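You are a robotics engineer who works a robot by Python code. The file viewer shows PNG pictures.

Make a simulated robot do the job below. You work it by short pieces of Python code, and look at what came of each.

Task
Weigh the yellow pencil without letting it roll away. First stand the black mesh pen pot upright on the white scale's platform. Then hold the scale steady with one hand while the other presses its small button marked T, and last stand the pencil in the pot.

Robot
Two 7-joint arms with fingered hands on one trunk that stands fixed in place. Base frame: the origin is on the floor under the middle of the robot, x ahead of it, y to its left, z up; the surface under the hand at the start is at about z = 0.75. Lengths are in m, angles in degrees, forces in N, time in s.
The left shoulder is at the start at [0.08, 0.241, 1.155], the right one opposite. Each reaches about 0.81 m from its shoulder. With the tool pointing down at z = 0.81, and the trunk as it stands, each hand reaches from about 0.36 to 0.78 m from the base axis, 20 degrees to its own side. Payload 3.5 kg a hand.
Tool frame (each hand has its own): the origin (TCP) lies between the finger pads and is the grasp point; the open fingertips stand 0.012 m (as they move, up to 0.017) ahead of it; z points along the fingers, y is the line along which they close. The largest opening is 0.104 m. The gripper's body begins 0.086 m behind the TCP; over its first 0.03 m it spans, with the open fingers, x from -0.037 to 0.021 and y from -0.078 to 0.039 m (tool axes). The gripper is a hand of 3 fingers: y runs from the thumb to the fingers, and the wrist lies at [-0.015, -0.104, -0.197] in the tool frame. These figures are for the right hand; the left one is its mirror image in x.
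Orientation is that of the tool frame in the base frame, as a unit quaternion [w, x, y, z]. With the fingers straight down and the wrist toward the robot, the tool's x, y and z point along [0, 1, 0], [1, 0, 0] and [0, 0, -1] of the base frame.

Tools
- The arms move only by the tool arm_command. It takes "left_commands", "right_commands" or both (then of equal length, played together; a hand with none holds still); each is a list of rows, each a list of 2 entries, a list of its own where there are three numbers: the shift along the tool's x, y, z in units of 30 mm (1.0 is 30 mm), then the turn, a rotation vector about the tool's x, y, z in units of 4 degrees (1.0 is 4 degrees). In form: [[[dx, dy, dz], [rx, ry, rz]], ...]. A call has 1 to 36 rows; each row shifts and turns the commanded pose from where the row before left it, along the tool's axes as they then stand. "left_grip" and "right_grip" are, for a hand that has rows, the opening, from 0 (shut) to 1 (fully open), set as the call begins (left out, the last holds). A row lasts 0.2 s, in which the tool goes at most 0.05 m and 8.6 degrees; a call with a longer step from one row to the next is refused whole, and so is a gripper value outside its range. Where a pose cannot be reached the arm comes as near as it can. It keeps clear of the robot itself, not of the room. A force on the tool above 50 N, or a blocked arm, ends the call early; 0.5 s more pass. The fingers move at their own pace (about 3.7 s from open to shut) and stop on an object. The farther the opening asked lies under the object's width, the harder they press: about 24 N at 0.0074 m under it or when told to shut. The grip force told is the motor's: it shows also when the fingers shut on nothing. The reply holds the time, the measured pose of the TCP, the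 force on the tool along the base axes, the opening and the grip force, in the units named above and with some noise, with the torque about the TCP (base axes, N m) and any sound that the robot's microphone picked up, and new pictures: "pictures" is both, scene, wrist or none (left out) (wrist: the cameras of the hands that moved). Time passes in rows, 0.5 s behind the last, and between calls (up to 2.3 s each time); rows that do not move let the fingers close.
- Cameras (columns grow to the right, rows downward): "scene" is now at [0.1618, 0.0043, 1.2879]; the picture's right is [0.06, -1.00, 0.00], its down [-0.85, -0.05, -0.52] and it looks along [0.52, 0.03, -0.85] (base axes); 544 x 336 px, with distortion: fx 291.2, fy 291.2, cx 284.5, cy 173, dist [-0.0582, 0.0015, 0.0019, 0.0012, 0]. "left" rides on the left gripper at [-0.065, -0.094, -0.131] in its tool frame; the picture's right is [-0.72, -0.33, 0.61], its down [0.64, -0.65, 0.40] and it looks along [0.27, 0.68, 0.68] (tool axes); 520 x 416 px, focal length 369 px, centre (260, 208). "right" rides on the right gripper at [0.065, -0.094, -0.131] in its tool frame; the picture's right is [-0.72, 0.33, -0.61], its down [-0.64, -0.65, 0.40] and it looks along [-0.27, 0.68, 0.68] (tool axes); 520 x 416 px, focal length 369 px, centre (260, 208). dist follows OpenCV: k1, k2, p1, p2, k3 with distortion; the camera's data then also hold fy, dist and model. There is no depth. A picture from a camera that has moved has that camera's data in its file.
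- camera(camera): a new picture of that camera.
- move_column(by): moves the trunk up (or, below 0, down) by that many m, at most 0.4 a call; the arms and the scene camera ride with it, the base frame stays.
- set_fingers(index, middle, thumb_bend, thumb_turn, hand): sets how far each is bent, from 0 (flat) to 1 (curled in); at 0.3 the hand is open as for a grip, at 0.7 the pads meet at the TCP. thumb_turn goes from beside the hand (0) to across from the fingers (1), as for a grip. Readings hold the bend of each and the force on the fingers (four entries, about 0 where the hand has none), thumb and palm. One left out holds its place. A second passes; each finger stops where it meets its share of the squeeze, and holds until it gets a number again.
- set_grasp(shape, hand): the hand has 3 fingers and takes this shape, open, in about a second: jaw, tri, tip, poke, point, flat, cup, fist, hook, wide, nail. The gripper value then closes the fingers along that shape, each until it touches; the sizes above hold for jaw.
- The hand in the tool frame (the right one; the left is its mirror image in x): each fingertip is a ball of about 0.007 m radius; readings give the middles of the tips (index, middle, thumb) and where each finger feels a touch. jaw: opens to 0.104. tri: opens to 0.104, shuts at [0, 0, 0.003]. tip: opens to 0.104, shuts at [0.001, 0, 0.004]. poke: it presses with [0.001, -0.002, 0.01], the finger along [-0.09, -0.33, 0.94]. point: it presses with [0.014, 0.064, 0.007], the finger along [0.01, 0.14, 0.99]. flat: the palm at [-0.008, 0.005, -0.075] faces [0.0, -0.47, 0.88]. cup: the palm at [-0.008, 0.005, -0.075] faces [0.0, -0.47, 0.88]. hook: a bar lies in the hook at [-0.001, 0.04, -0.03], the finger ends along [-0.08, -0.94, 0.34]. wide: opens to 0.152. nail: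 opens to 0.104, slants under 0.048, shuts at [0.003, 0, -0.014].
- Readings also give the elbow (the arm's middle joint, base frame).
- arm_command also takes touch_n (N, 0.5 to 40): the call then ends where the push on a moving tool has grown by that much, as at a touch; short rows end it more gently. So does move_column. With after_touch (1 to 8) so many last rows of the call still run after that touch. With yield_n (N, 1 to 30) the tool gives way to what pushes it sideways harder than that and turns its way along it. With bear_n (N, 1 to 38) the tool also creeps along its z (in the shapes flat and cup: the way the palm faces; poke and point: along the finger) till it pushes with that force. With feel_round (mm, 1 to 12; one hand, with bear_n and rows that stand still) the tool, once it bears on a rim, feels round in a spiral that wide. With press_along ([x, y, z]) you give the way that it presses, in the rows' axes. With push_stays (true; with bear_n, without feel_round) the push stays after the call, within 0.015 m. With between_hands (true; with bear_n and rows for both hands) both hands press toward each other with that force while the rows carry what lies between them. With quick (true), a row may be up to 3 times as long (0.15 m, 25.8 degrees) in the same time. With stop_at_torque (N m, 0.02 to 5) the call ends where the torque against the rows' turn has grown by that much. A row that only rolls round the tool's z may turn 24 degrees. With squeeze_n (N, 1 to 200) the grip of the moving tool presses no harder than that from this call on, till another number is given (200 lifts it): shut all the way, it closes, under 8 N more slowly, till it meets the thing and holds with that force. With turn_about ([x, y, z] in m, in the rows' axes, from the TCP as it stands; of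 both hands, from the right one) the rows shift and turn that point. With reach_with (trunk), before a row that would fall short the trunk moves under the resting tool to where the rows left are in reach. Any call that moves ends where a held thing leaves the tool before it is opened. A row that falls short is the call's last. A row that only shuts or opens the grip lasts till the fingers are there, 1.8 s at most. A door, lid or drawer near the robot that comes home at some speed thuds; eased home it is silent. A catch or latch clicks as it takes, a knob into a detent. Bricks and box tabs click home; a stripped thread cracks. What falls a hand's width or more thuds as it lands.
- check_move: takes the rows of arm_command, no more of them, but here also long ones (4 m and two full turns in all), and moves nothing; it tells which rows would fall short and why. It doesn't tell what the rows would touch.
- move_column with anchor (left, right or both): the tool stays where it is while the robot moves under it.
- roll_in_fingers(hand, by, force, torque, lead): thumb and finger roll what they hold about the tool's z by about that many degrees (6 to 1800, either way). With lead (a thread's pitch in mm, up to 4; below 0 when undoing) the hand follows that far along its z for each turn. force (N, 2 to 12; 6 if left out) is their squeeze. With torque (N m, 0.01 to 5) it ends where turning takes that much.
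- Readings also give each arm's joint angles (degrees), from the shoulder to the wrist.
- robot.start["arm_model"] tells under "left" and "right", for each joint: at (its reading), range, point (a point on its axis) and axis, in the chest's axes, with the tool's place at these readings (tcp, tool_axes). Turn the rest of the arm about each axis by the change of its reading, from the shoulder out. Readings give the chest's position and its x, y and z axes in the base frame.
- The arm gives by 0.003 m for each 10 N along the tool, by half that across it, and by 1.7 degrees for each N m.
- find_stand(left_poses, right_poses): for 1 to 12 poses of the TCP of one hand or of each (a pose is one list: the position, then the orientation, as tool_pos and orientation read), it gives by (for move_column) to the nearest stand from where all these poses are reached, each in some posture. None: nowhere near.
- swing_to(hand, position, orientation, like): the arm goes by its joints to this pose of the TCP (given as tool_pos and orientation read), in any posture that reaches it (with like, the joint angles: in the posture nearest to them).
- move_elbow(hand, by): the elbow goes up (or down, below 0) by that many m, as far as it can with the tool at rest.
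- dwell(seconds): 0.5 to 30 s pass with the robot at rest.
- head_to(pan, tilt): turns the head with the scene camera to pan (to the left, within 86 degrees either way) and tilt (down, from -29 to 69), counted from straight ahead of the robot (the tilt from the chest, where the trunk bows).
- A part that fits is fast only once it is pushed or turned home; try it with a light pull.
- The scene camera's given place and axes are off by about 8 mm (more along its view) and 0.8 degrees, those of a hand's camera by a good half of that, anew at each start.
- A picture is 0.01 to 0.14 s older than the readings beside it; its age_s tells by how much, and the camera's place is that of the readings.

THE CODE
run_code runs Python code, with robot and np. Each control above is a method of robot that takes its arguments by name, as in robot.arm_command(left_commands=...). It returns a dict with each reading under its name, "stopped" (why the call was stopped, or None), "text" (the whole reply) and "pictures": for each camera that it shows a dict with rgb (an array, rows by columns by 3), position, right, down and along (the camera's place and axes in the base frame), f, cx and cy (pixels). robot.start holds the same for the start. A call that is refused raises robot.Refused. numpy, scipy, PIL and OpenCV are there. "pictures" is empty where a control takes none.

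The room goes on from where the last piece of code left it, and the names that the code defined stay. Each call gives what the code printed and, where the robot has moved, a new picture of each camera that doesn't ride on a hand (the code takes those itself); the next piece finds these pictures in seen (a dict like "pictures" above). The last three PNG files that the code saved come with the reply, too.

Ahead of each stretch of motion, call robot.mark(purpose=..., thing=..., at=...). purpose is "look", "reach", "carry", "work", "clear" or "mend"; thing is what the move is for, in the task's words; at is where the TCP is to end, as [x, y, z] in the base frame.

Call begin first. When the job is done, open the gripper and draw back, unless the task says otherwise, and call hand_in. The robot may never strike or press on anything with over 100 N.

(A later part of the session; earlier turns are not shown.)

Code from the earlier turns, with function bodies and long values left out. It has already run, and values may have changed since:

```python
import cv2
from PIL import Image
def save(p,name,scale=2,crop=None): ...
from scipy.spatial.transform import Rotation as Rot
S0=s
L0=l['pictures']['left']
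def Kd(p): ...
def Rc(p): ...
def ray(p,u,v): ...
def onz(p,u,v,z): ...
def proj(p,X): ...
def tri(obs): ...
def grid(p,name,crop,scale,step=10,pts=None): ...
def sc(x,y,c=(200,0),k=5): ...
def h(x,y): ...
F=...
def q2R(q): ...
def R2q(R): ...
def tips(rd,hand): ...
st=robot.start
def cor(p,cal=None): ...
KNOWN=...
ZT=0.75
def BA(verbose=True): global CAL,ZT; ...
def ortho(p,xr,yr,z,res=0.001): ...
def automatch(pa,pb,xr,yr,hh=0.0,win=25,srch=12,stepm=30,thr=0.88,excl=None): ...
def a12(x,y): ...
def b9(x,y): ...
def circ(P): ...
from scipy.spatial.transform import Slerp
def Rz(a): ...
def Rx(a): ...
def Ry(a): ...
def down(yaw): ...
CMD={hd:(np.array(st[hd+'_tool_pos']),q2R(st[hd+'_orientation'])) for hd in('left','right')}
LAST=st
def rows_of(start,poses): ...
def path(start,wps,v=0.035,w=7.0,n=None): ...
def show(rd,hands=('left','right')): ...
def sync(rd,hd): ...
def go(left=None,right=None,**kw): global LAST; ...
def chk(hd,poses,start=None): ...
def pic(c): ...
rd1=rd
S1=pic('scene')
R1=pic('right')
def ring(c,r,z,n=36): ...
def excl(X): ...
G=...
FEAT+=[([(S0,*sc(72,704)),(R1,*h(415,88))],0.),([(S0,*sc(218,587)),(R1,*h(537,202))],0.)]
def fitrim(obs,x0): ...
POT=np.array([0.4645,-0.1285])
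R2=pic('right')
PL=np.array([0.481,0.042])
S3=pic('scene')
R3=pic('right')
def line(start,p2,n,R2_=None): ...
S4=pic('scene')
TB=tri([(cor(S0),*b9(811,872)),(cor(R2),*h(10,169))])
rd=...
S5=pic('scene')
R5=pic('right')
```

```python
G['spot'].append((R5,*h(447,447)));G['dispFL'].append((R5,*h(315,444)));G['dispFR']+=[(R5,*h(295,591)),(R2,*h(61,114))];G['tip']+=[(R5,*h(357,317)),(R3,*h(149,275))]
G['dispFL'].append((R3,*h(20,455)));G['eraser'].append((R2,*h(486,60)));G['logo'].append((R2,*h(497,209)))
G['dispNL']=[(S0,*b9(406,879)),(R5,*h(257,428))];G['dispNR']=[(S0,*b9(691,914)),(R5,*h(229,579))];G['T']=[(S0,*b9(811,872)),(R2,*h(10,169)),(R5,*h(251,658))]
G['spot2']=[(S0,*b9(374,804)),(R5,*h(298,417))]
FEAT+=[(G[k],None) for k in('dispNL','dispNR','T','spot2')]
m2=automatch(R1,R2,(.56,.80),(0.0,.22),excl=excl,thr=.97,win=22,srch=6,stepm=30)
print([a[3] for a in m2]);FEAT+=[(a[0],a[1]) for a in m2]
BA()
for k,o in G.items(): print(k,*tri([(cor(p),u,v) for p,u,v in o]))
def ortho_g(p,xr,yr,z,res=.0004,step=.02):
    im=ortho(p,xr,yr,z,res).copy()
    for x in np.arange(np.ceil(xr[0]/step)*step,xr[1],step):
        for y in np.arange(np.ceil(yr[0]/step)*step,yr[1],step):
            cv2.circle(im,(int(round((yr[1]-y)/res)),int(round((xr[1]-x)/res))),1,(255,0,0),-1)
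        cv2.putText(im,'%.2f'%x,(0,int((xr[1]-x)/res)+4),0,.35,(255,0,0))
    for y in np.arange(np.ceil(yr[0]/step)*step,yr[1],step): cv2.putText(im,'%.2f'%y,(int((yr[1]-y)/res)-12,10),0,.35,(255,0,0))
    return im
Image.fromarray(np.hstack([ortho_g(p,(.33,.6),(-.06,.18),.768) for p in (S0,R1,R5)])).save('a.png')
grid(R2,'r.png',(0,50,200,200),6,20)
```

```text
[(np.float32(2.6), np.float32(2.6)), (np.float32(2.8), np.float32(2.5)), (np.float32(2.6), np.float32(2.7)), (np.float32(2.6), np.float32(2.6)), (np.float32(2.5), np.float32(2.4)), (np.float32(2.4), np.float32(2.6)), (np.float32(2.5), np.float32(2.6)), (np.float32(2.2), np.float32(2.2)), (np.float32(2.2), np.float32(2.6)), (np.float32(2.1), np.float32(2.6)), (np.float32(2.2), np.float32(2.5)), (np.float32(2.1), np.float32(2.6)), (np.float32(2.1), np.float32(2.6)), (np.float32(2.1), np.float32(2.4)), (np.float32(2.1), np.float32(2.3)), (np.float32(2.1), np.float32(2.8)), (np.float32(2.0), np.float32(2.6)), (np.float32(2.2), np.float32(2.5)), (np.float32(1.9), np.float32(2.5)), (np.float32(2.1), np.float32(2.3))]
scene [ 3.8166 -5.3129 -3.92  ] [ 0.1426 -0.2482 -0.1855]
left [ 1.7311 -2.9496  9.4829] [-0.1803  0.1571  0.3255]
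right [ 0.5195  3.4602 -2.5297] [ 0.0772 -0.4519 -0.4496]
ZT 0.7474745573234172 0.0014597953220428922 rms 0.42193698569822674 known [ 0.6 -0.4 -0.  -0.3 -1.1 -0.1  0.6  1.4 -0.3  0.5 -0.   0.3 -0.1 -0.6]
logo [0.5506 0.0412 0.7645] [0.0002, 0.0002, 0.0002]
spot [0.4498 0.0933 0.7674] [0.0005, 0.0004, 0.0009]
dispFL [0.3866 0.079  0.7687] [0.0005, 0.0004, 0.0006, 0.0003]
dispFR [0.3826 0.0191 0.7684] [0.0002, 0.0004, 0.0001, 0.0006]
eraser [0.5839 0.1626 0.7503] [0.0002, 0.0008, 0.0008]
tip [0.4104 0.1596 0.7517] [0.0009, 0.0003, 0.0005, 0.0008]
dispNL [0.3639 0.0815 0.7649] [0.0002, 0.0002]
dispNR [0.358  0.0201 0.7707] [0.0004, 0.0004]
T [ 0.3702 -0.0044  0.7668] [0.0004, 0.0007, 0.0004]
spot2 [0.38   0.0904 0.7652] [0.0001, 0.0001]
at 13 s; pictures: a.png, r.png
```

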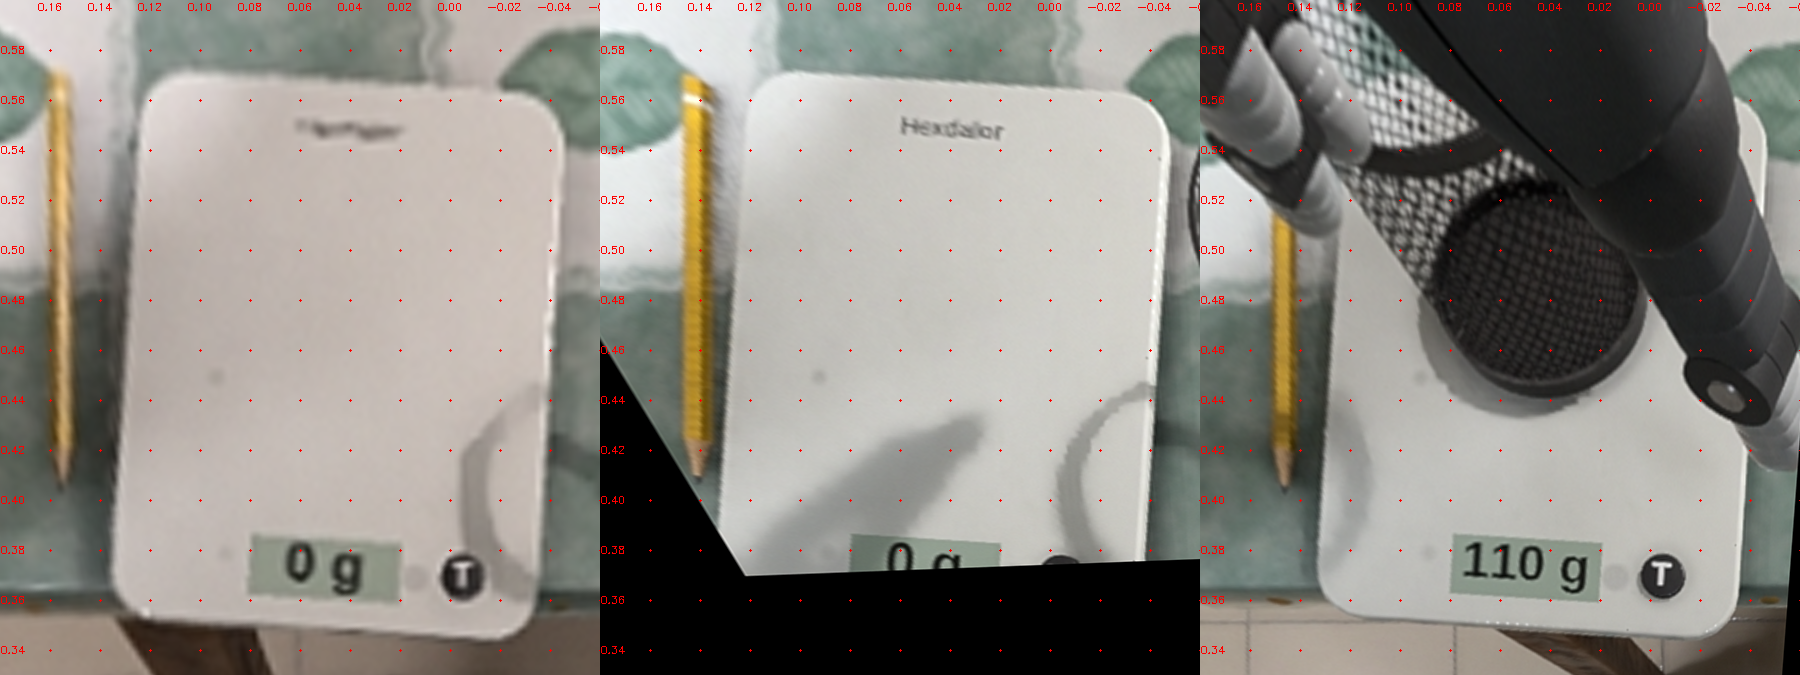

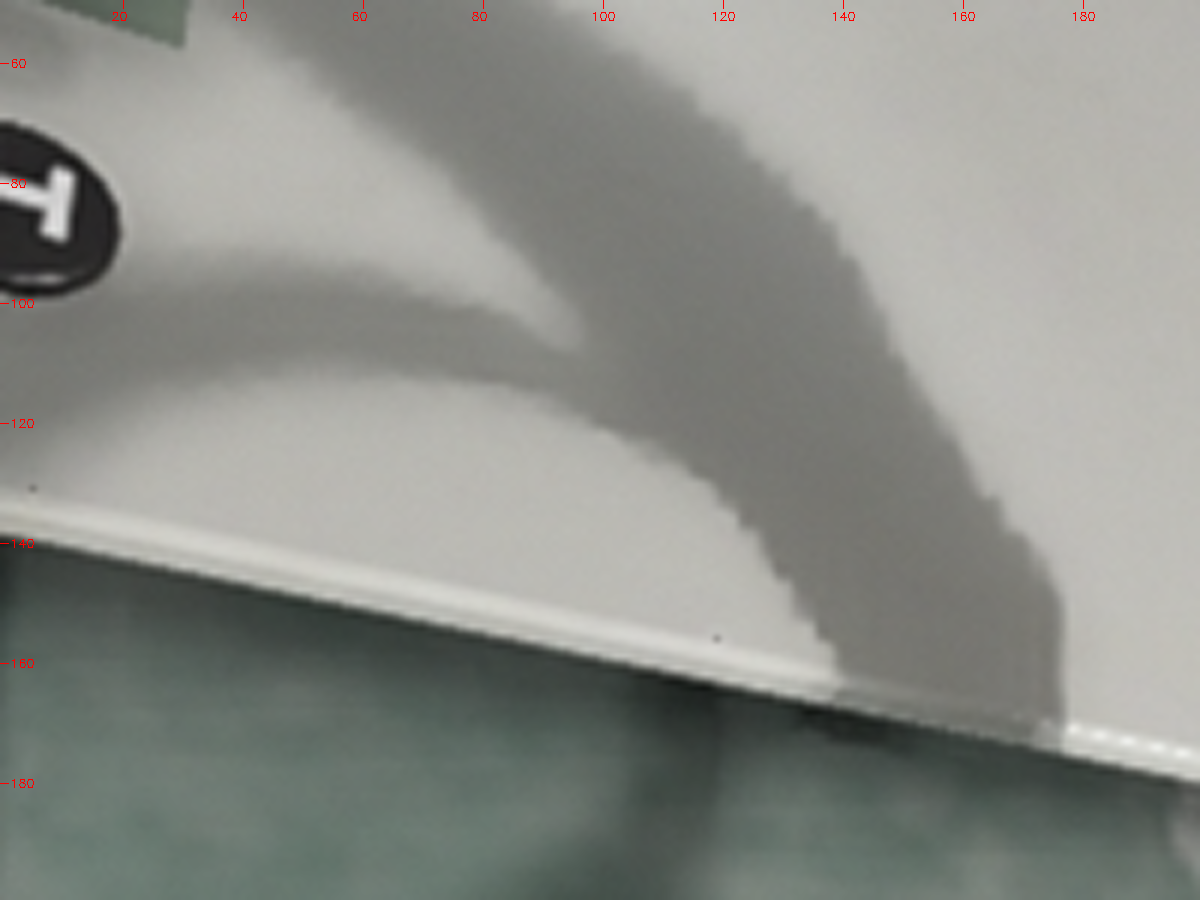

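```python
TBN=np.array([.370,-.004])
YL=-41.5
th=np.array([.543,.131]);ix=np.array([.578,.092])
HC=(th+ix)/2+0.003*down(YL)[:2,0]; print(HC)
chk('left',[([*HC,.80],down(YL)),([*HC,.768],down(YL))])
robot.mark(purpose='reach',thing="white scale's small button marked T",at=[TBN[0],TBN[1],.80])
rd=robot.set_grasp(shape='poke',hand='right');show(rd,['right'])
tipR=np.array(rd['right_fingertips'][0])
PB=TBN-(down(60)@tipR)[:2];print(PB)
robot.mark(purpose='reach',thing='white scale',at=[HC[0],HC[1],.769])
pl=path(CMD['left'],[([HC[0]-.004,HC[1]+.018,.88],down(YL+4)),([*HC,.795],down(YL))],v=.04)
pr=path(CMD['right'],[([PB[0]+.002,PB[1],.85],down(60)),([*PB,.80],down(60))],n=len(pl))
rd=go(left=pl,right=pr,left_grip=.56,pictures='both')
S6=pic('scene');R6=pic('right');L6=pic('left');rd6=rd
grid(S6,'a.png',(150,50,440,260),4,20,proj(cor(S6),np.vstack([tips(rd,'left'),tips(rd,'right')])))
grid(R6,'r.png',(0,0,520,416),2,40,proj(cor(R6),np.vstack([tips(rd,'right'),[*TBN,.768]])))
grid(L6,'l.png',(0,0,520,416),2,40,proj(cor(L6),np.vstack([tips(rd,'left'),ring([.5515,.1035],.02,.767)])))
```

```text
[0.5625 0.1137]
every row is in reach
left fingertips at the last pose, as now bent (base frame): [[0.603, 0.072, 0.764], [0.615, 0.084, 0.763], [0.519, 0.154, 0.765]]
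t 14.9 stopped: None
right pos [0.3857, -0.0012, 0.8945] cmd [0.385 0.    0.893] roterr [-0.1  0.  -0. ] F [0.4, 0.4, -0.1] w 0.0001 gf 0.0 ff [0.0, 0.0, 0.0, 0.1, 0.0, 0.0] 
   q [57.0, 25.4, -59.9, 127.8, 47.4, -83.8, 22.0] elbow [0.2976, -0.3458, 0.9737] tips [[0.0026, 0.0045, 0.0043], [-0.0093, -0.0029, -0.0452], [0.0108, -0.0002, -0.0406]]
[ 0.37   -0.0092]
t 17.7 stopped: None
left pos [0.5649, 0.115, 0.7951] cmd [0.5625 0.1137 0.795 ] roterr [-0.1 -0.   0.3] F [-0.5, 0.0, 0.6] w 0.0581 gf 0.1 ff [0.0, 0.1, 0.0, 0.0, 0.0, 0.0] 
   q [58.7, 33.2, -60.9, 90.9, 51.8, -56.7, 7.8] elbow [0.2892, 0.3836, 0.9868] tips [[-0.0062, 0.0353, 0.004], [0.0106, 0.0363, 0.0043], [-0.0006, -0.037, 0.0035]]
right pos [0.3709, -0.0084, 0.7999] cmd [ 0.37   -0.0092  0.8   ] roterr [-0.1  0.  -0. ] F [0.4, 0.1, 0.2] w 0.0001 gf 0.1 ff [0.0, 0.0, 0.1, 0.0, 0.1, 0.0] 
   q [45.5, 29.9, -66.2, 123.8, 35.8, -70.9, 17.4] elbow [0.2514, -0.3693, 0.94] tips [[0.0018, -0.0002, 0.0033], [-0.0093, -0.004, -0.047], [0.0053, -0.0035, -0.0411]]
   left joints allow a turn about the tool's z of [80.0, -150.0]
   right joints allow a turn about the tool's z of [80.0, -210.0]
at 18 s; pictures: scene, a.png, r.png, l.png
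```

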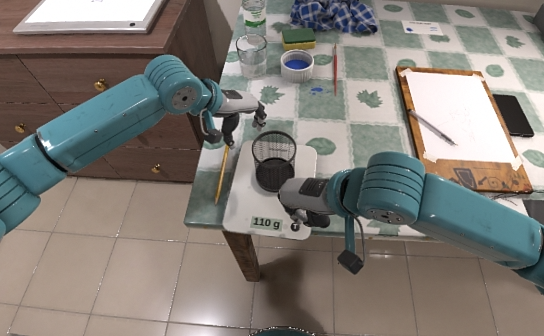

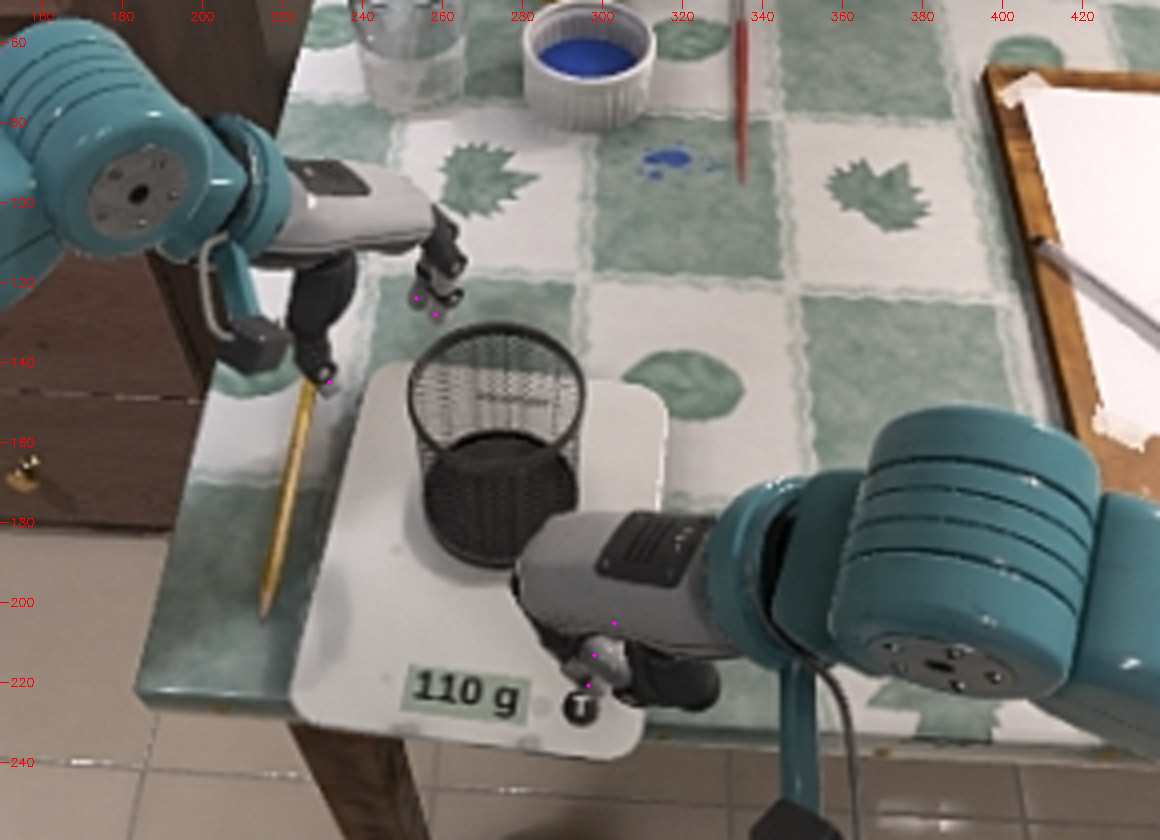

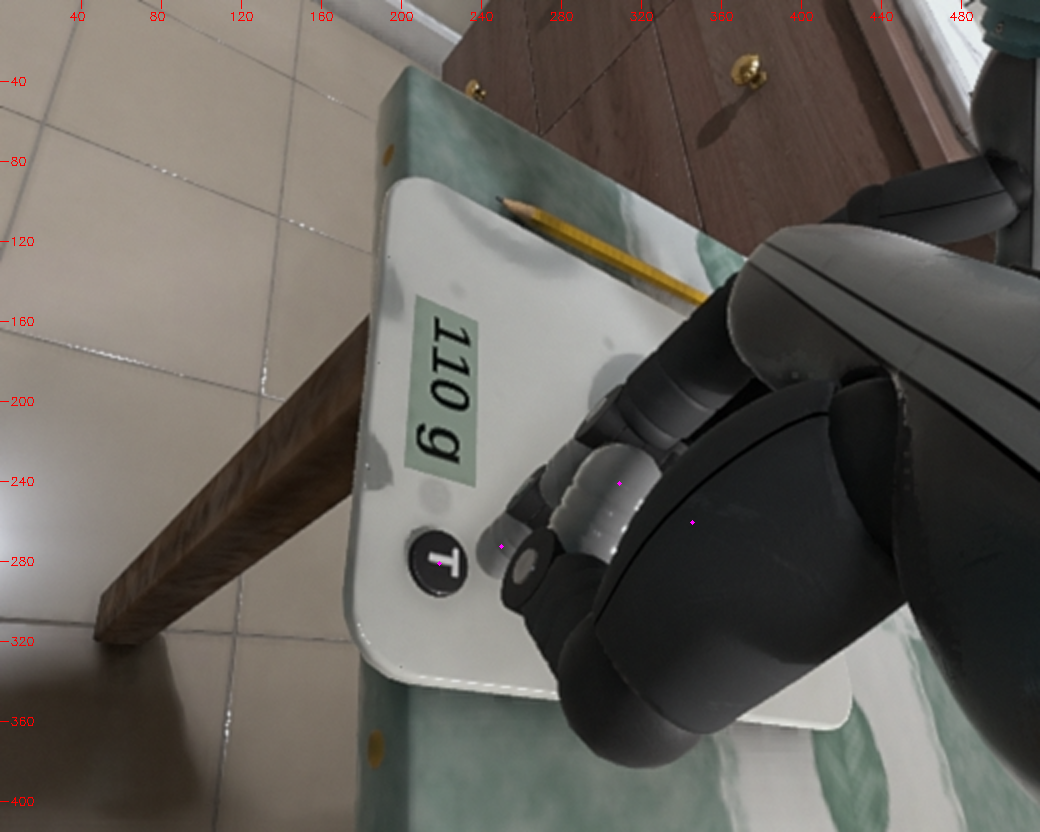

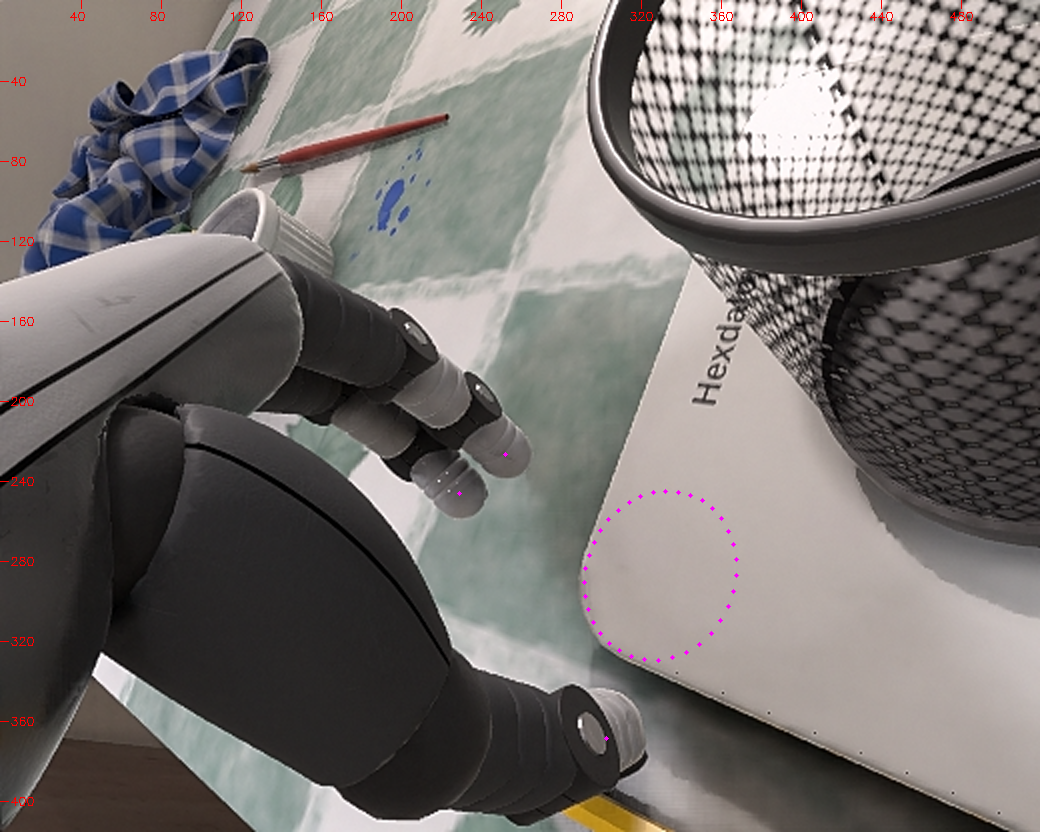

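```python
tl=tips(rd6,'left');tr=tips(rd6,'right')
KNOWN+=[(L6,*h(506,452),tl[0],1.5),(L6,*h(462,493),tl[1],1.5),(R6,*h(505,549),tr[0],1.5)]
F['blob'].append((L6,*h(391,203)));F['brushend'].append((L6,*h(449,117)));F['brushtip'].append((L6,*h(236,171)))
G['dispFL'].append((R6,*h(479,322)));G['dispFR'].append((R6,*h(476,488)));G['dispNL'].append((R6,*h(417,295)));G['dispNR'].append((R6,*h(404,467)));G['T'].append((R6,*h(440,563)));G['spot2'].append((R6,*h(458,289)));G['spot'].append((R6,*h(607,343)));G['tip'].append((R6,*h(496,198)))
def ex2(X): return X[0]<.60
m3=automatch(S0,L6,(.57,.80),(-.1,.12),excl=ex2,thr=.9,win=18,srch=6,stepm=20)
print([(a[2][:2],a[3]) for a in m3]);FEAT+=[(a[0],a[1]) for a in m3 if abs(a[3][0])<4 and abs(a[3][1])<4]
BA()
for k,o in G.items(): print(k,*tri([(cor(p),u,v) for p,u,v in o]))
Image.fromarray(np.hstack([ortho_g(p,(.48,.6),(.02,.18),ZT+.0186,res=.00025,step=.01) for p in (R1,R2,L6)])).save('a.png')
```

```text
[(array([ 0.776, -0.024]), (np.float32(-1.5), np.float32(1.3))), (array([ 0.776, -0.044]), (np.float32(-1.5), np.float32(1.3))), (array([ 0.776, -0.064]), (np.float32(-1.4), np.float32(1.4))), (array([ 0.756, -0.024]), (np.float32(-1.6), np.float32(1.4))), (array([ 0.756, -0.044]), (np.float32(-1.7), np.float32(1.3))), (array([ 0.756, -0.064]), (np.float32(-1.7), np.float32(1.5))), (array([ 0.736, -0.024]), (np.float32(-2.4), np.float32(1.3))), (array([ 0.736, -0.044]), (np.float32(-2.1), np.float32(1.1))), (array([ 0.716, -0.004]), (np.float32(-1.0), np.float32(1.2))), (array([ 0.696, -0.004]), (np.float32(-1.4), np.float32(0.7))), (array([ 0.696, -0.044]), (np.float32(-1.1), np.float32(0.3))), (array([ 0.676, -0.004]), (np.float32(-0.6), np.float32(0.9))), (array([ 0.676, -0.024]), (np.float32(-0.8), np.float32(0.4))), (array([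 0.676, -0.044]), (np.float32(-0.8), np.float32(0.7))), (array([ 0.676, -0.064]), (np.float32(-0.7), np.float32(0.4))), (array([0.656, 0.016]), (np.float32(-0.5), np.float32(0.6))), (array([ 0.656, -0.004]), (np.float32(-0.4), np.float32(0.4))), (array([ 0.656, -0.024]), (np.float32(-0.7), np.float32(0.3))), (array([0.636, 0.016]), (np.float32(-0.7), np.float32(0.6))), (array([ 0.636, -0.004]), (np.float32(-0.5), np.float32(0.2))), (array([0.616, 0.016]), (np.float32(-1.6), np.float32(0.4)))]
scene [ 3.501  -3.9234 -4.0005] [ 0.2604 -0.2437 -0.2164]
left [ 0.8544 -2.2746 10.5916] [-0.0666  0.3346  0.3247]
right [ 0.5069  3.7548 -3.1486] [ 0.1807 -0.4801 -0.3367]
ZT 0.7482801748914298 0.0010161760167144152 rms 0.43330840130430404 known [ 0.7 -0.4  0.  -0.3 -1.1 -0.3  0.6  1.5 -0.2  0.6  0.2 -0.1  0.1 -0.9  0.3  0.6 -0.6 -0.1 -0.8 -1. ]
logo [0.5502 0.0414 0.765 ] [0.0001, 0.0002, 0.0002]
spot [0.4492 0.0937 0.7677] [0.0004, 0.0006, 0.0011, 0.0006]
dispFL [0.3859 0.0791 0.7694] [0.0005, 0.0006, 0.0007, 0.0005, 0.0002]
dispFR [0.382  0.0194 0.769 ] [0.0003, 0.0004, 0.0002, 0.0005, 0.0002]
eraser [0.5832 0.1626 0.7513] [0.0002, 0.0009, 0.0008]
tip [0.4095 0.1593 0.7532] [0.0008, 0.0004, 0.0007, 0.0008, 0.0004]
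dispNL [0.3623 0.0807 0.7687] [0.0005, 0.0007, 0.0005]
dispNR [0.3576 0.0204 0.7704] [0.0002, 0.0004, 0.0003]
T [ 0.3697 -0.0043  0.7676] [0.0004, 0.0007, 0.0007, 0.0004]
spot2 [0.3783 0.0897 0.7685] [0.0003, 0.0007, 0.0005]
at 18 s; pictures: a.png
```

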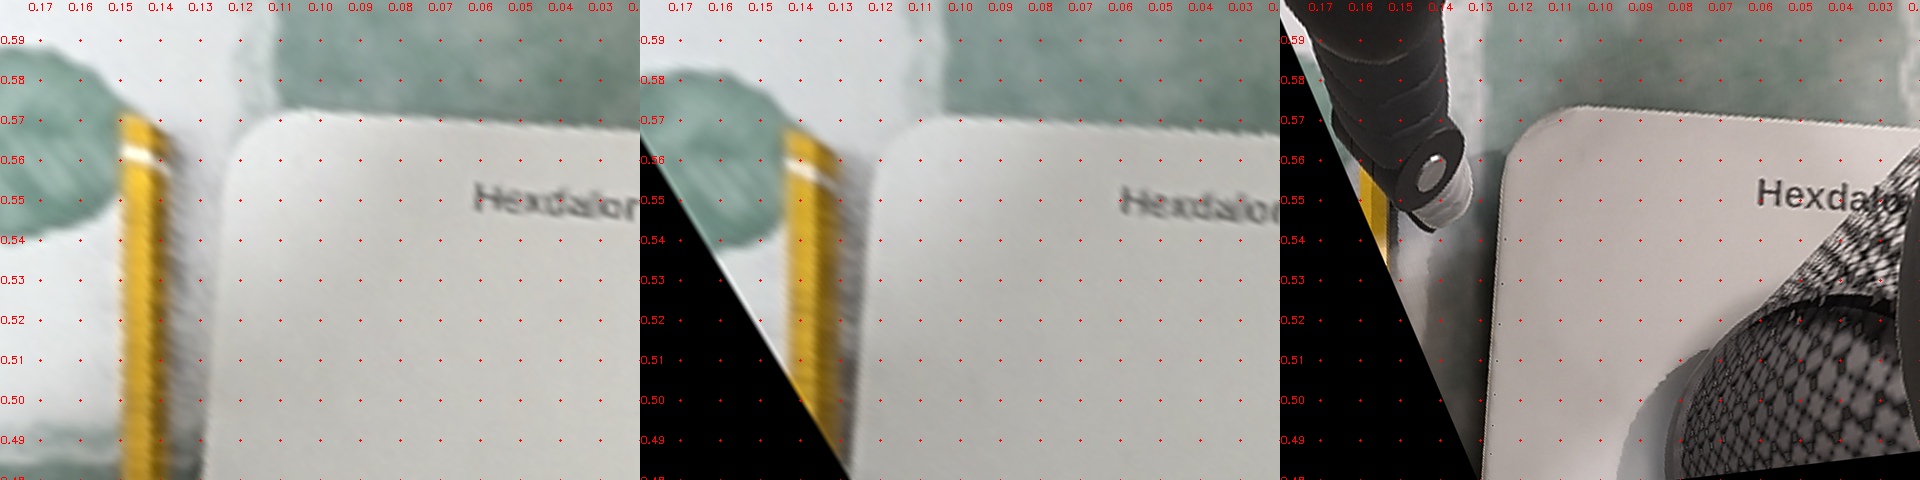

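```python
sync(LAST,'left');sync(LAST,'right')
HC=np.array([.5632,.1138])
rd=go(left=path(CMD['left'],[([*HC,.7685],down(YL))],v=.015))
if not rd['stopped'] and max(rd['left_finger forces'])<0.8:
    robot.mark(purpose='work',thing='white scale',at=[HC[0],HC[1],.7685])
    rd=go(left=[CMD['left']]*3,left_grip=.27,squeeze_n=4,pictures='both')
S7=pic('scene');L7=pic('left');R7=pic('right');rd7=rd
grid(S7,'a.png',(150,50,440,260),4,20)
grid(L7,'l.png',(0,0,520,416),2,40,proj(cor(L7),np.vstack([tips(rd,'left'),ring([.5525,.104],.02,.767)])))
```

```text
t 19.0 stopped: None
left pos [0.5618, 0.1131, 0.7676] cmd [0.5632 0.1138 0.7685] roterr [-0.1 -0.2 -0.3] F [-0.2, -0.1, -0.8] w 0.0581 gf 0.1 ff [0.0, 0.0, 0.0, 0.0, 0.1, 0.1] 
   q [57.2, 32.5, -63.0, 88.2, 51.0, -52.7, 6.8] elbow [0.2879, 0.3815, 0.982] tips [[-0.0062, 0.0353, 0.004], [0.0106, 0.0363, 0.0043], [-0.0006, -0.037, 0.0035]]
   left joints allow a turn about the tool's z of [70.0, -140.0]
t 20.5 stopped: None
left pos [0.5627, 0.1125, 0.7674] cmd [0.5632 0.1138 0.7685] roterr [ 0.1 -0.2 -0.3] F [1.2, 1.7, -0.5] w 0.036 gf 3.7 ff [2.2, 0.0, 0.1, 0.0, 3.0, 0.0] 
   q [57.3, 32.6, -63.0, 88.1, 51.1, -52.6, 6.7] elbow [0.2879, 0.3815, 0.982] tips [[-0.0062, 0.0234, 0.0036], [0.0116, 0.0226, 0.0042], [0.0005, -0.0264, 0.0029]]
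   left_mean force [0.29, 1.3, 0.01]
   left_touch [[-0.0099, 0.0204, 0.0034], None, [-0.0031, -0.022, 0.0029]]
   right_mean force [-0.02, -0.21, -0.04]
   left joints allow a turn about the tool's z of [70.0, -140.0]
at 20 s; pictures: scene, a.png, l.png
```

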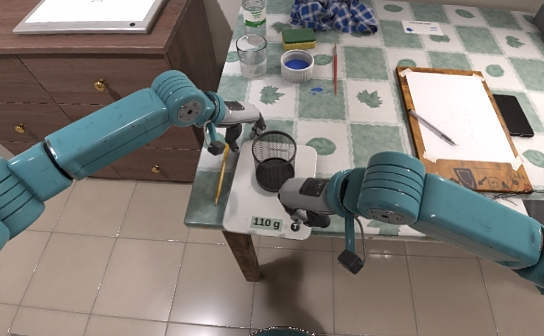

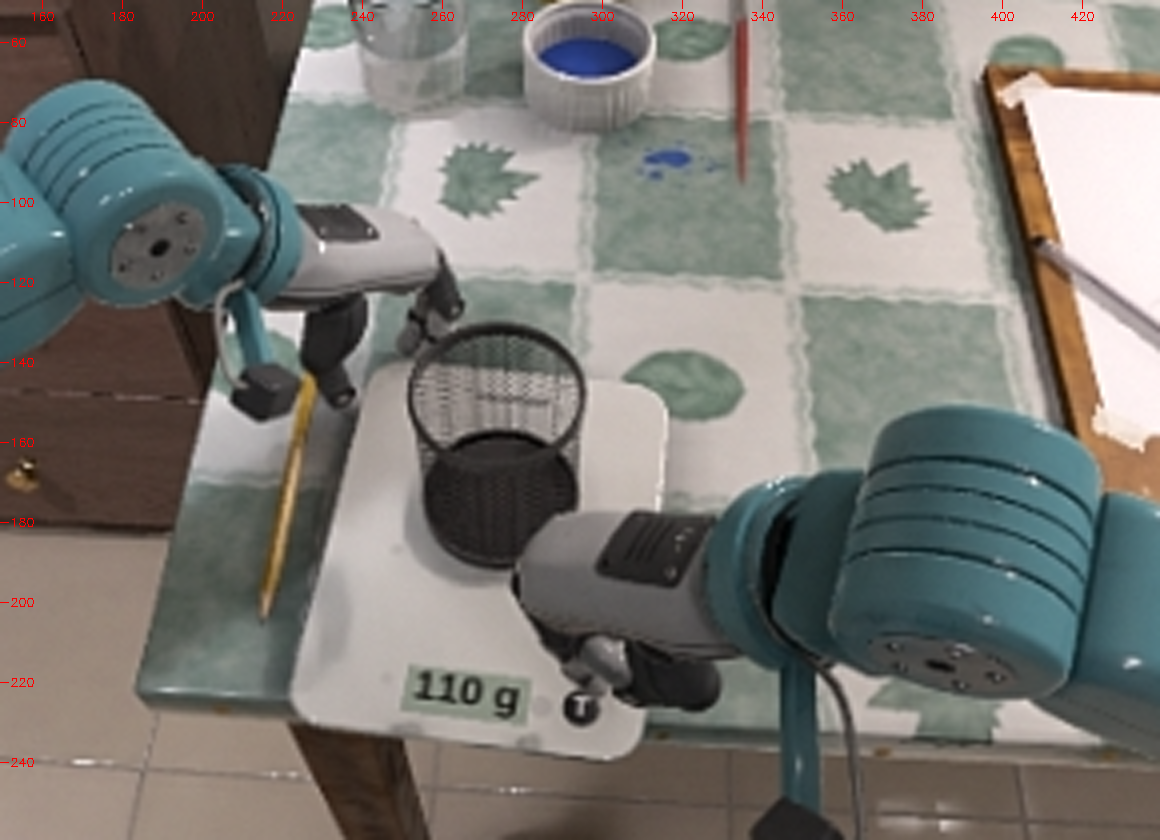

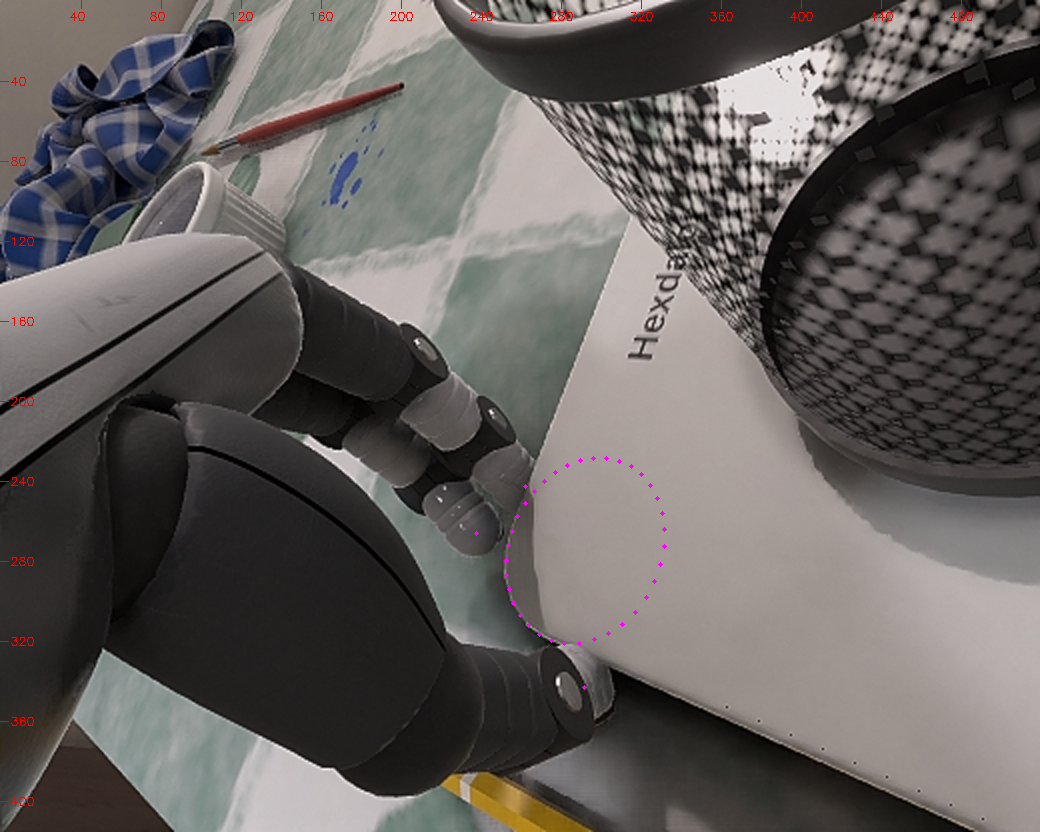

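```python
sync(LAST,'right')
tipR=np.array(LAST['right_fingertips'][0]);PB=np.array([.3697,-.0043])-(down(60)@tipR)[:2];print(PB)
robot.mark(purpose='work',thing="white scale's small button marked T",at=[PB[0],PB[1],.777])
a=line(CMD['right'],[*PB,.784],4,down(60));b=line(a[-1],[*PB,.772],10);c=line(b[-1],[*PB,.792],4)
rd=go(right=a+b+c,touch_n=4,after_touch=4,pictures='both');print(rd['text'])
sync(rd,'right')
S8=pic('scene');R8=pic('right');rd8=rd
grid(S8,'a.png',(150,50,440,260),4,20)
grid(R8,'r.png',(0,0,520,416),2,40)
```

```text
[ 0.3714 -0.005 ]
t 24.7 stopped: None
right pos [0.3708, -0.0057, 0.798] cmd [ 0.3714 -0.005   0.792 ] roterr [0.5 0.1 0.1] F [0.3, -0.5, 0.2] w 0.0001 gf 0.1 ff [0.0, 0.0, 0.1, 0.0, 0.0, 0.0] 
   q [45.0, 29.5, -66.1, 123.4, 35.4, -70.4, 17.4] elbow [0.2524, -0.3648, 0.9349] tips [[0.0018, -0.0002, 0.0033], [-0.0093, -0.004, -0.047], [0.0053, -0.0035, -0.0411]]
   left_touch [[-0.0094, 0.0199, 0.004], None, [-0.0043, -0.0219, 0.0027]]
   right joints allow a turn about the tool's z of [80.0, -210.0]
   a touch in row 12; it went on from row 15 
   heard click
time: 24.7
left_tool_pos: [0.5628, 0.1134, 0.7683]
left_orientation: [0.001, 0.913, 0.408, 0.001]
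left_ft_force: [0.7, 1.6, 0.0]
left_ft_torque: [-0.03, 0.0, -0.03]
left_gripper_width: 0.0343
left_gripper_force: 4.1
left_shape: jaw
left_bend: [0.56, 0.58, 0.56, 1.0]
left_finger forces: [1.9, 0.1, 0.0, 0.0, 3.0, 0.1]
left_fingertips: [[-0.0061, 0.0257, 0.0036], [0.0116, 0.0226, 0.0042], [0.0005, -0.0264, 0.0029]]
left_touch: [[-0.0094, 0.0199, 0.004], -, [-0.0043, -0.0219, 0.0027]]
left_joint angles: [57.3, 32.7, -63.0, 88.1, 51.3, -52.6, 6.6]
left_elbow: [0.2872, 0.3833, 0.9847]
right_tool_pos: [0.3708, -0.0057, 0.798]
right_orientation: [-0.002, 0.258, 0.966, 0.004]
right_ft_force: [0.3, -0.5, 0.2]
right_ft_torque: [-0.03, 0.01, 0.0]
right_gripper_width: 0.0001
right_gripper_force: 0.1
right_shape: poke
right_bend: [0.71, 0.93, 1.0, 1.0]
right_finger forces: [0.0, 0.0, 0.1, 0.0, 0.0, 0.0]
right_fingertips: [[0.0018, -0.0002, 0.0033], [-0.0093, -0.004, -0.047], [0.0053, -0.0035, -0.0411]]
right_joint angles: [45.0, 29.5, -66.1, 123.4, 35.4, -70.4, 17.4]
right_elbow: [0.2524, -0.3648, 0.9349]
right joints allow a turn about the tool's z of: [80.0, -210.0]
a touch in row 12; it went on from row 15
trunk travel left (down, up): [-0.252, 0.502]
chest position: [0.0607, 0.0007, 1.1572]
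chest axes: [[0.9856, 0.0, -0.1691], [0.0, 1.0, -0.0002], [0.1691, 0.0002, 0.9856]]
head pan, tilt: [3.3, 58.5]
heard: click
at 25 s; pictures: scene, a.png, r.png
```

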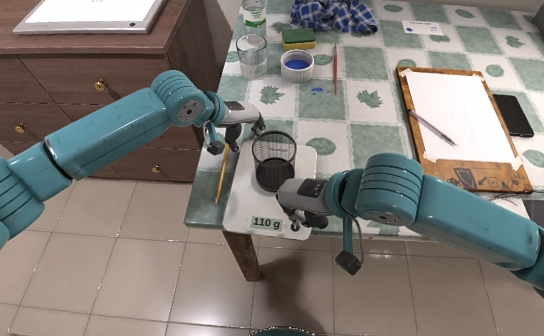

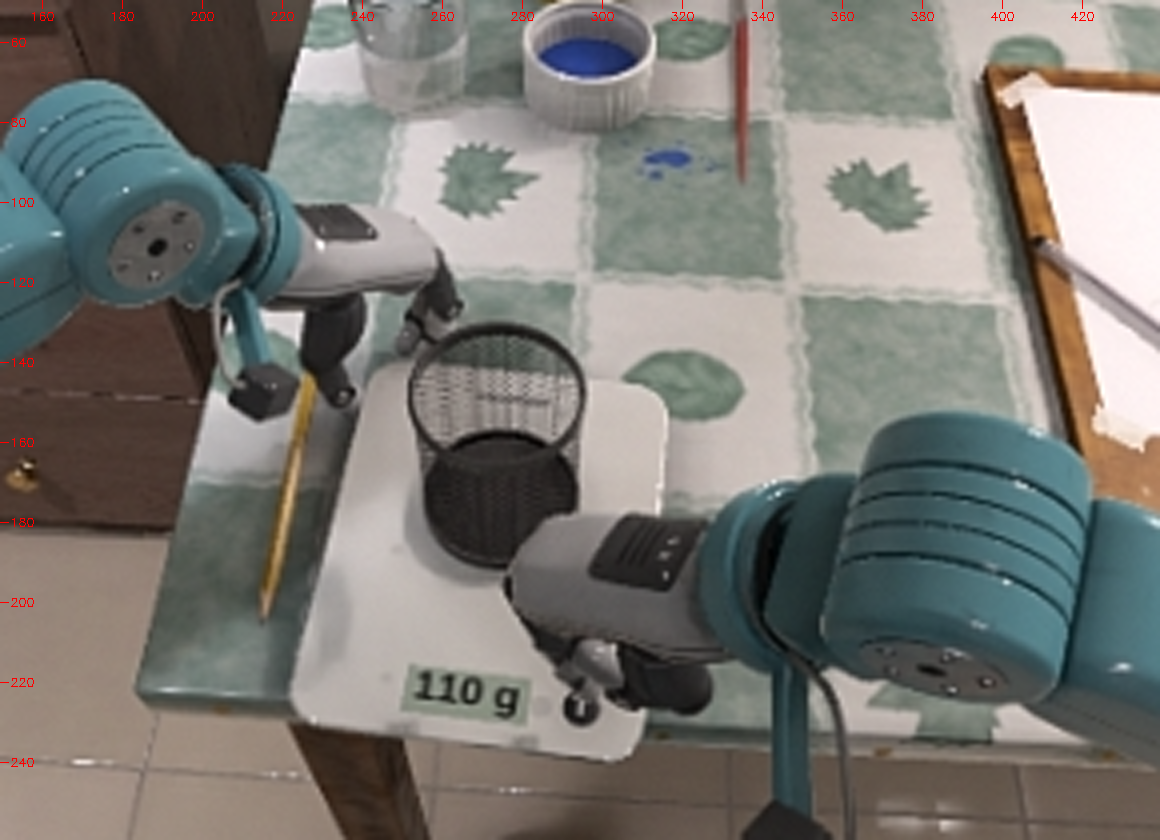

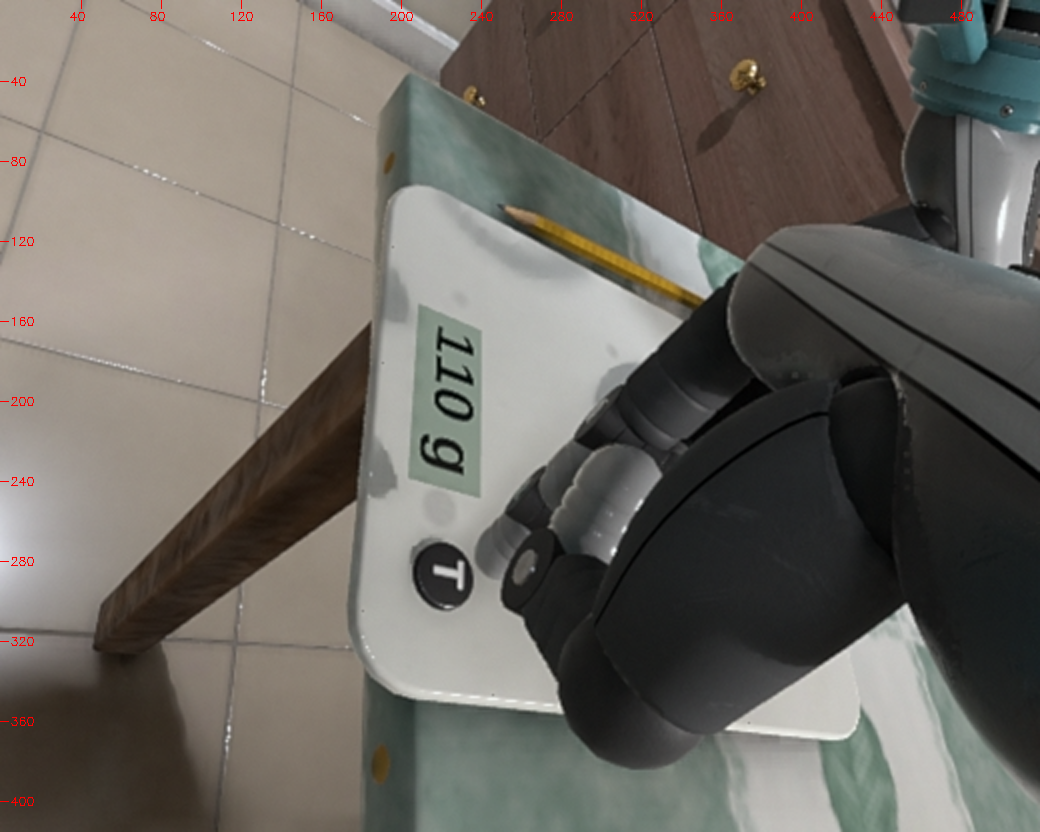

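```python
rd=robot.dwell(seconds=1.5);LAST=rd;show(rd)
R9=pic('right');grid(R9,'r.png',(140,60,400,380),2,40)
```

```text
t 26.2 stopped: None
left pos [0.5628, 0.1133, 0.7683] cmd [0.5632 0.1138 0.7685] roterr [-0.1 -0.2 -0.3] F [0.9, 2.4, 0.1] w 0.0343 gf 3.4 ff [1.8, 0.0, 0.0, 0.0, 3.2, 0.0] 
   q [57.3, 32.7, -63.0, 88.1, 51.3, -52.6, 6.6] elbow [0.2872, 0.3833, 0.9847] tips [[-0.0061, 0.0257, 0.0036], [0.0116, 0.0226, 0.0042], [0.0005, -0.0264, 0.0029]]
right pos [0.3708, -0.0056, 0.7978] cmd [ 0.3708 -0.0057  0.798 ] roterr [0. 0. 0.] F [-0.1, 0.1, 0.0] w 0.0001 gf 0.1 ff [0.0, 0.0, 0.0, 0.0, 0.2, 0.0] 
   q [45.0, 29.5, -66.1, 123.4, 35.4, -70.4, 17.4] elbow [0.2524, -0.3648, 0.9349] tips [[0.0031, 0.0006, 0.0018], [-0.0093, -0.004, -0.047], [0.0053, -0.0035, -0.0411]]
   left_mean force [0.73, 2.01, -0.1]
   left_touch [[-0.0101, 0.0198, 0.0044], None, [-0.0046, -0.0223, 0.0036]]
   right_mean force [0.14, 0.06, 0.14]
at 26 s; pictures: scene, r.png
```

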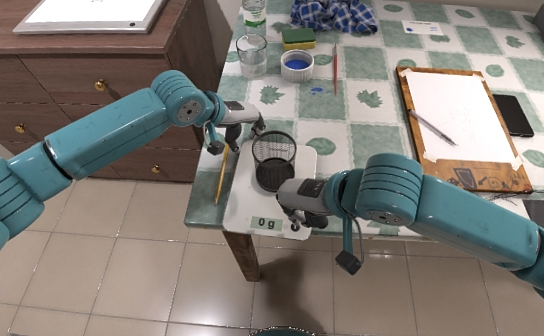

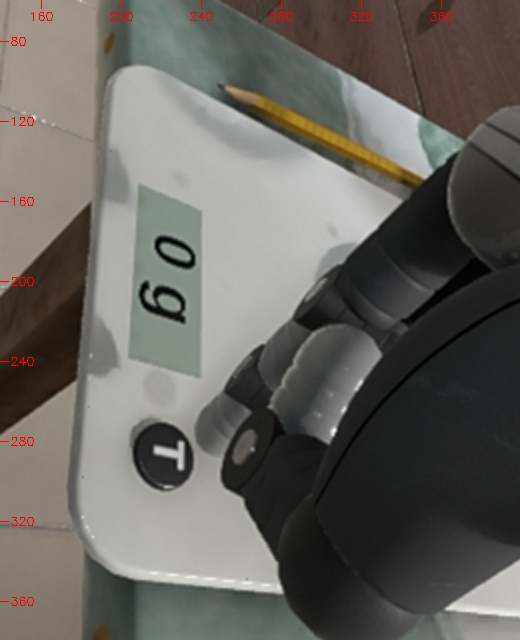

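```python
def in_tool(p,rd,hd,uv,xt):
    o,w=ray(cor(p),*uv);R=q2R(rd[hd+'_orientation']);o=R.T@(o-np.array(rd[hd+'_tool_pos']));w=R.T@w
    return o+w*(xt-o[0])/w[0]
for nm,p,r_,hd,pts,xt in [('L0',L0,st,'left',[(415,336),(467,368)],-.015),('L6',L6,rd6,'left',[(415,331),(484,389)],-.015),('L7',L7,rd7,'left',[(426,349),(495,418)],-.015),('R6',R6,rd6,'right',[(598,408),(527,487)],.012)]:
    print(nm,[in_tool(p,r_,hd,h(*uv),xt) for uv in pts],r_[hd+'_fingertips'][0])
def a4(x,y,c=(150,50)): return (c[0]+x/4-.5,c[1]+y/4-.5)
for nm,o,r_,hd in [('PIP6',[(S6,*a4(458,262)),(L6,*h(415,331))],rd6,'left'),('DIP6',[(S6,*a4(453,299)),(L6,*h(484,389))],rd6,'left'),('TH6',[(S6,*a4(326,374)),(L6,*h(592,735))],rd6,'left'),('PIP7',[(S7,*a4(460,308)),(L7,*h(426,349))],rd7,'left'),('TH7',[(S7,*a4(344,396)),(L7,*h(569,692))],rd7,'left'),('PIP1',[(S1,*a4(631,185,(190,70))),(R1,*h(625,323))],rd1,'right'),('DIP1',[(S1,*a4(617,265,(190,70))),(R1,*h(574,354))],rd1,'right')]:
    X,e=tri([(cor(p),u,v) for p,u,v in o]);print(nm,q2R(r_[hd+'_orientation']).T@(X-r_[hd+'_tool_pos']),e)
Image.fromarray(np.hstack([ortho_g(p,(.39,.6),(.12,.185),ZT+.0037,res=.00025,step=.01) for p in (S0,R1,R3,R5,R9,L0,L7)])).save('a.png')
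```

```text
L0 [array([-0.015 ,  0.0454, -0.0336]), array([-0.015 ,  0.0469, -0.0157])] [-0.0061, 0.0579, 0.0035]
L6 [array([-0.015 ,  0.0484, -0.0324]), array([-0.015 ,  0.0415, -0.0115])] [-0.0062, 0.0353, 0.004]
L7 [array([-0.015 ,  0.0404, -0.0332]), array([-0.015 ,  0.0282, -0.0154])] [-0.0062, 0.0234, 0.0036]
R6 [array([ 0.012 ,  0.0173, -0.0336]), array([ 0.012 ,  0.0009, -0.0174])] [0.0018, -0.0002, 0.0033]
PIP6 [-0.0141  0.0485 -0.0332] [0.0012, 0.0012]
DIP6 [-0.0151  0.0413 -0.0116] [0.0, 0.0]
TH6 [-0.0059 -0.041  -0.0123] [0.0001, 0.0001]
PIP7 [-0.0132  0.0442 -0.0308] [0.0004, 0.0004]
TH7 [-0.0099 -0.0378 -0.0238] [0.0003, 0.0003]
PIP1 [ 0.0037  0.0603 -0.0348] [0.0105, 0.0105]
DIP1 [ 0.0142  0.051  -0.0142] [0.0002, 0.0002]
at 26 s; pictures: a.png
```

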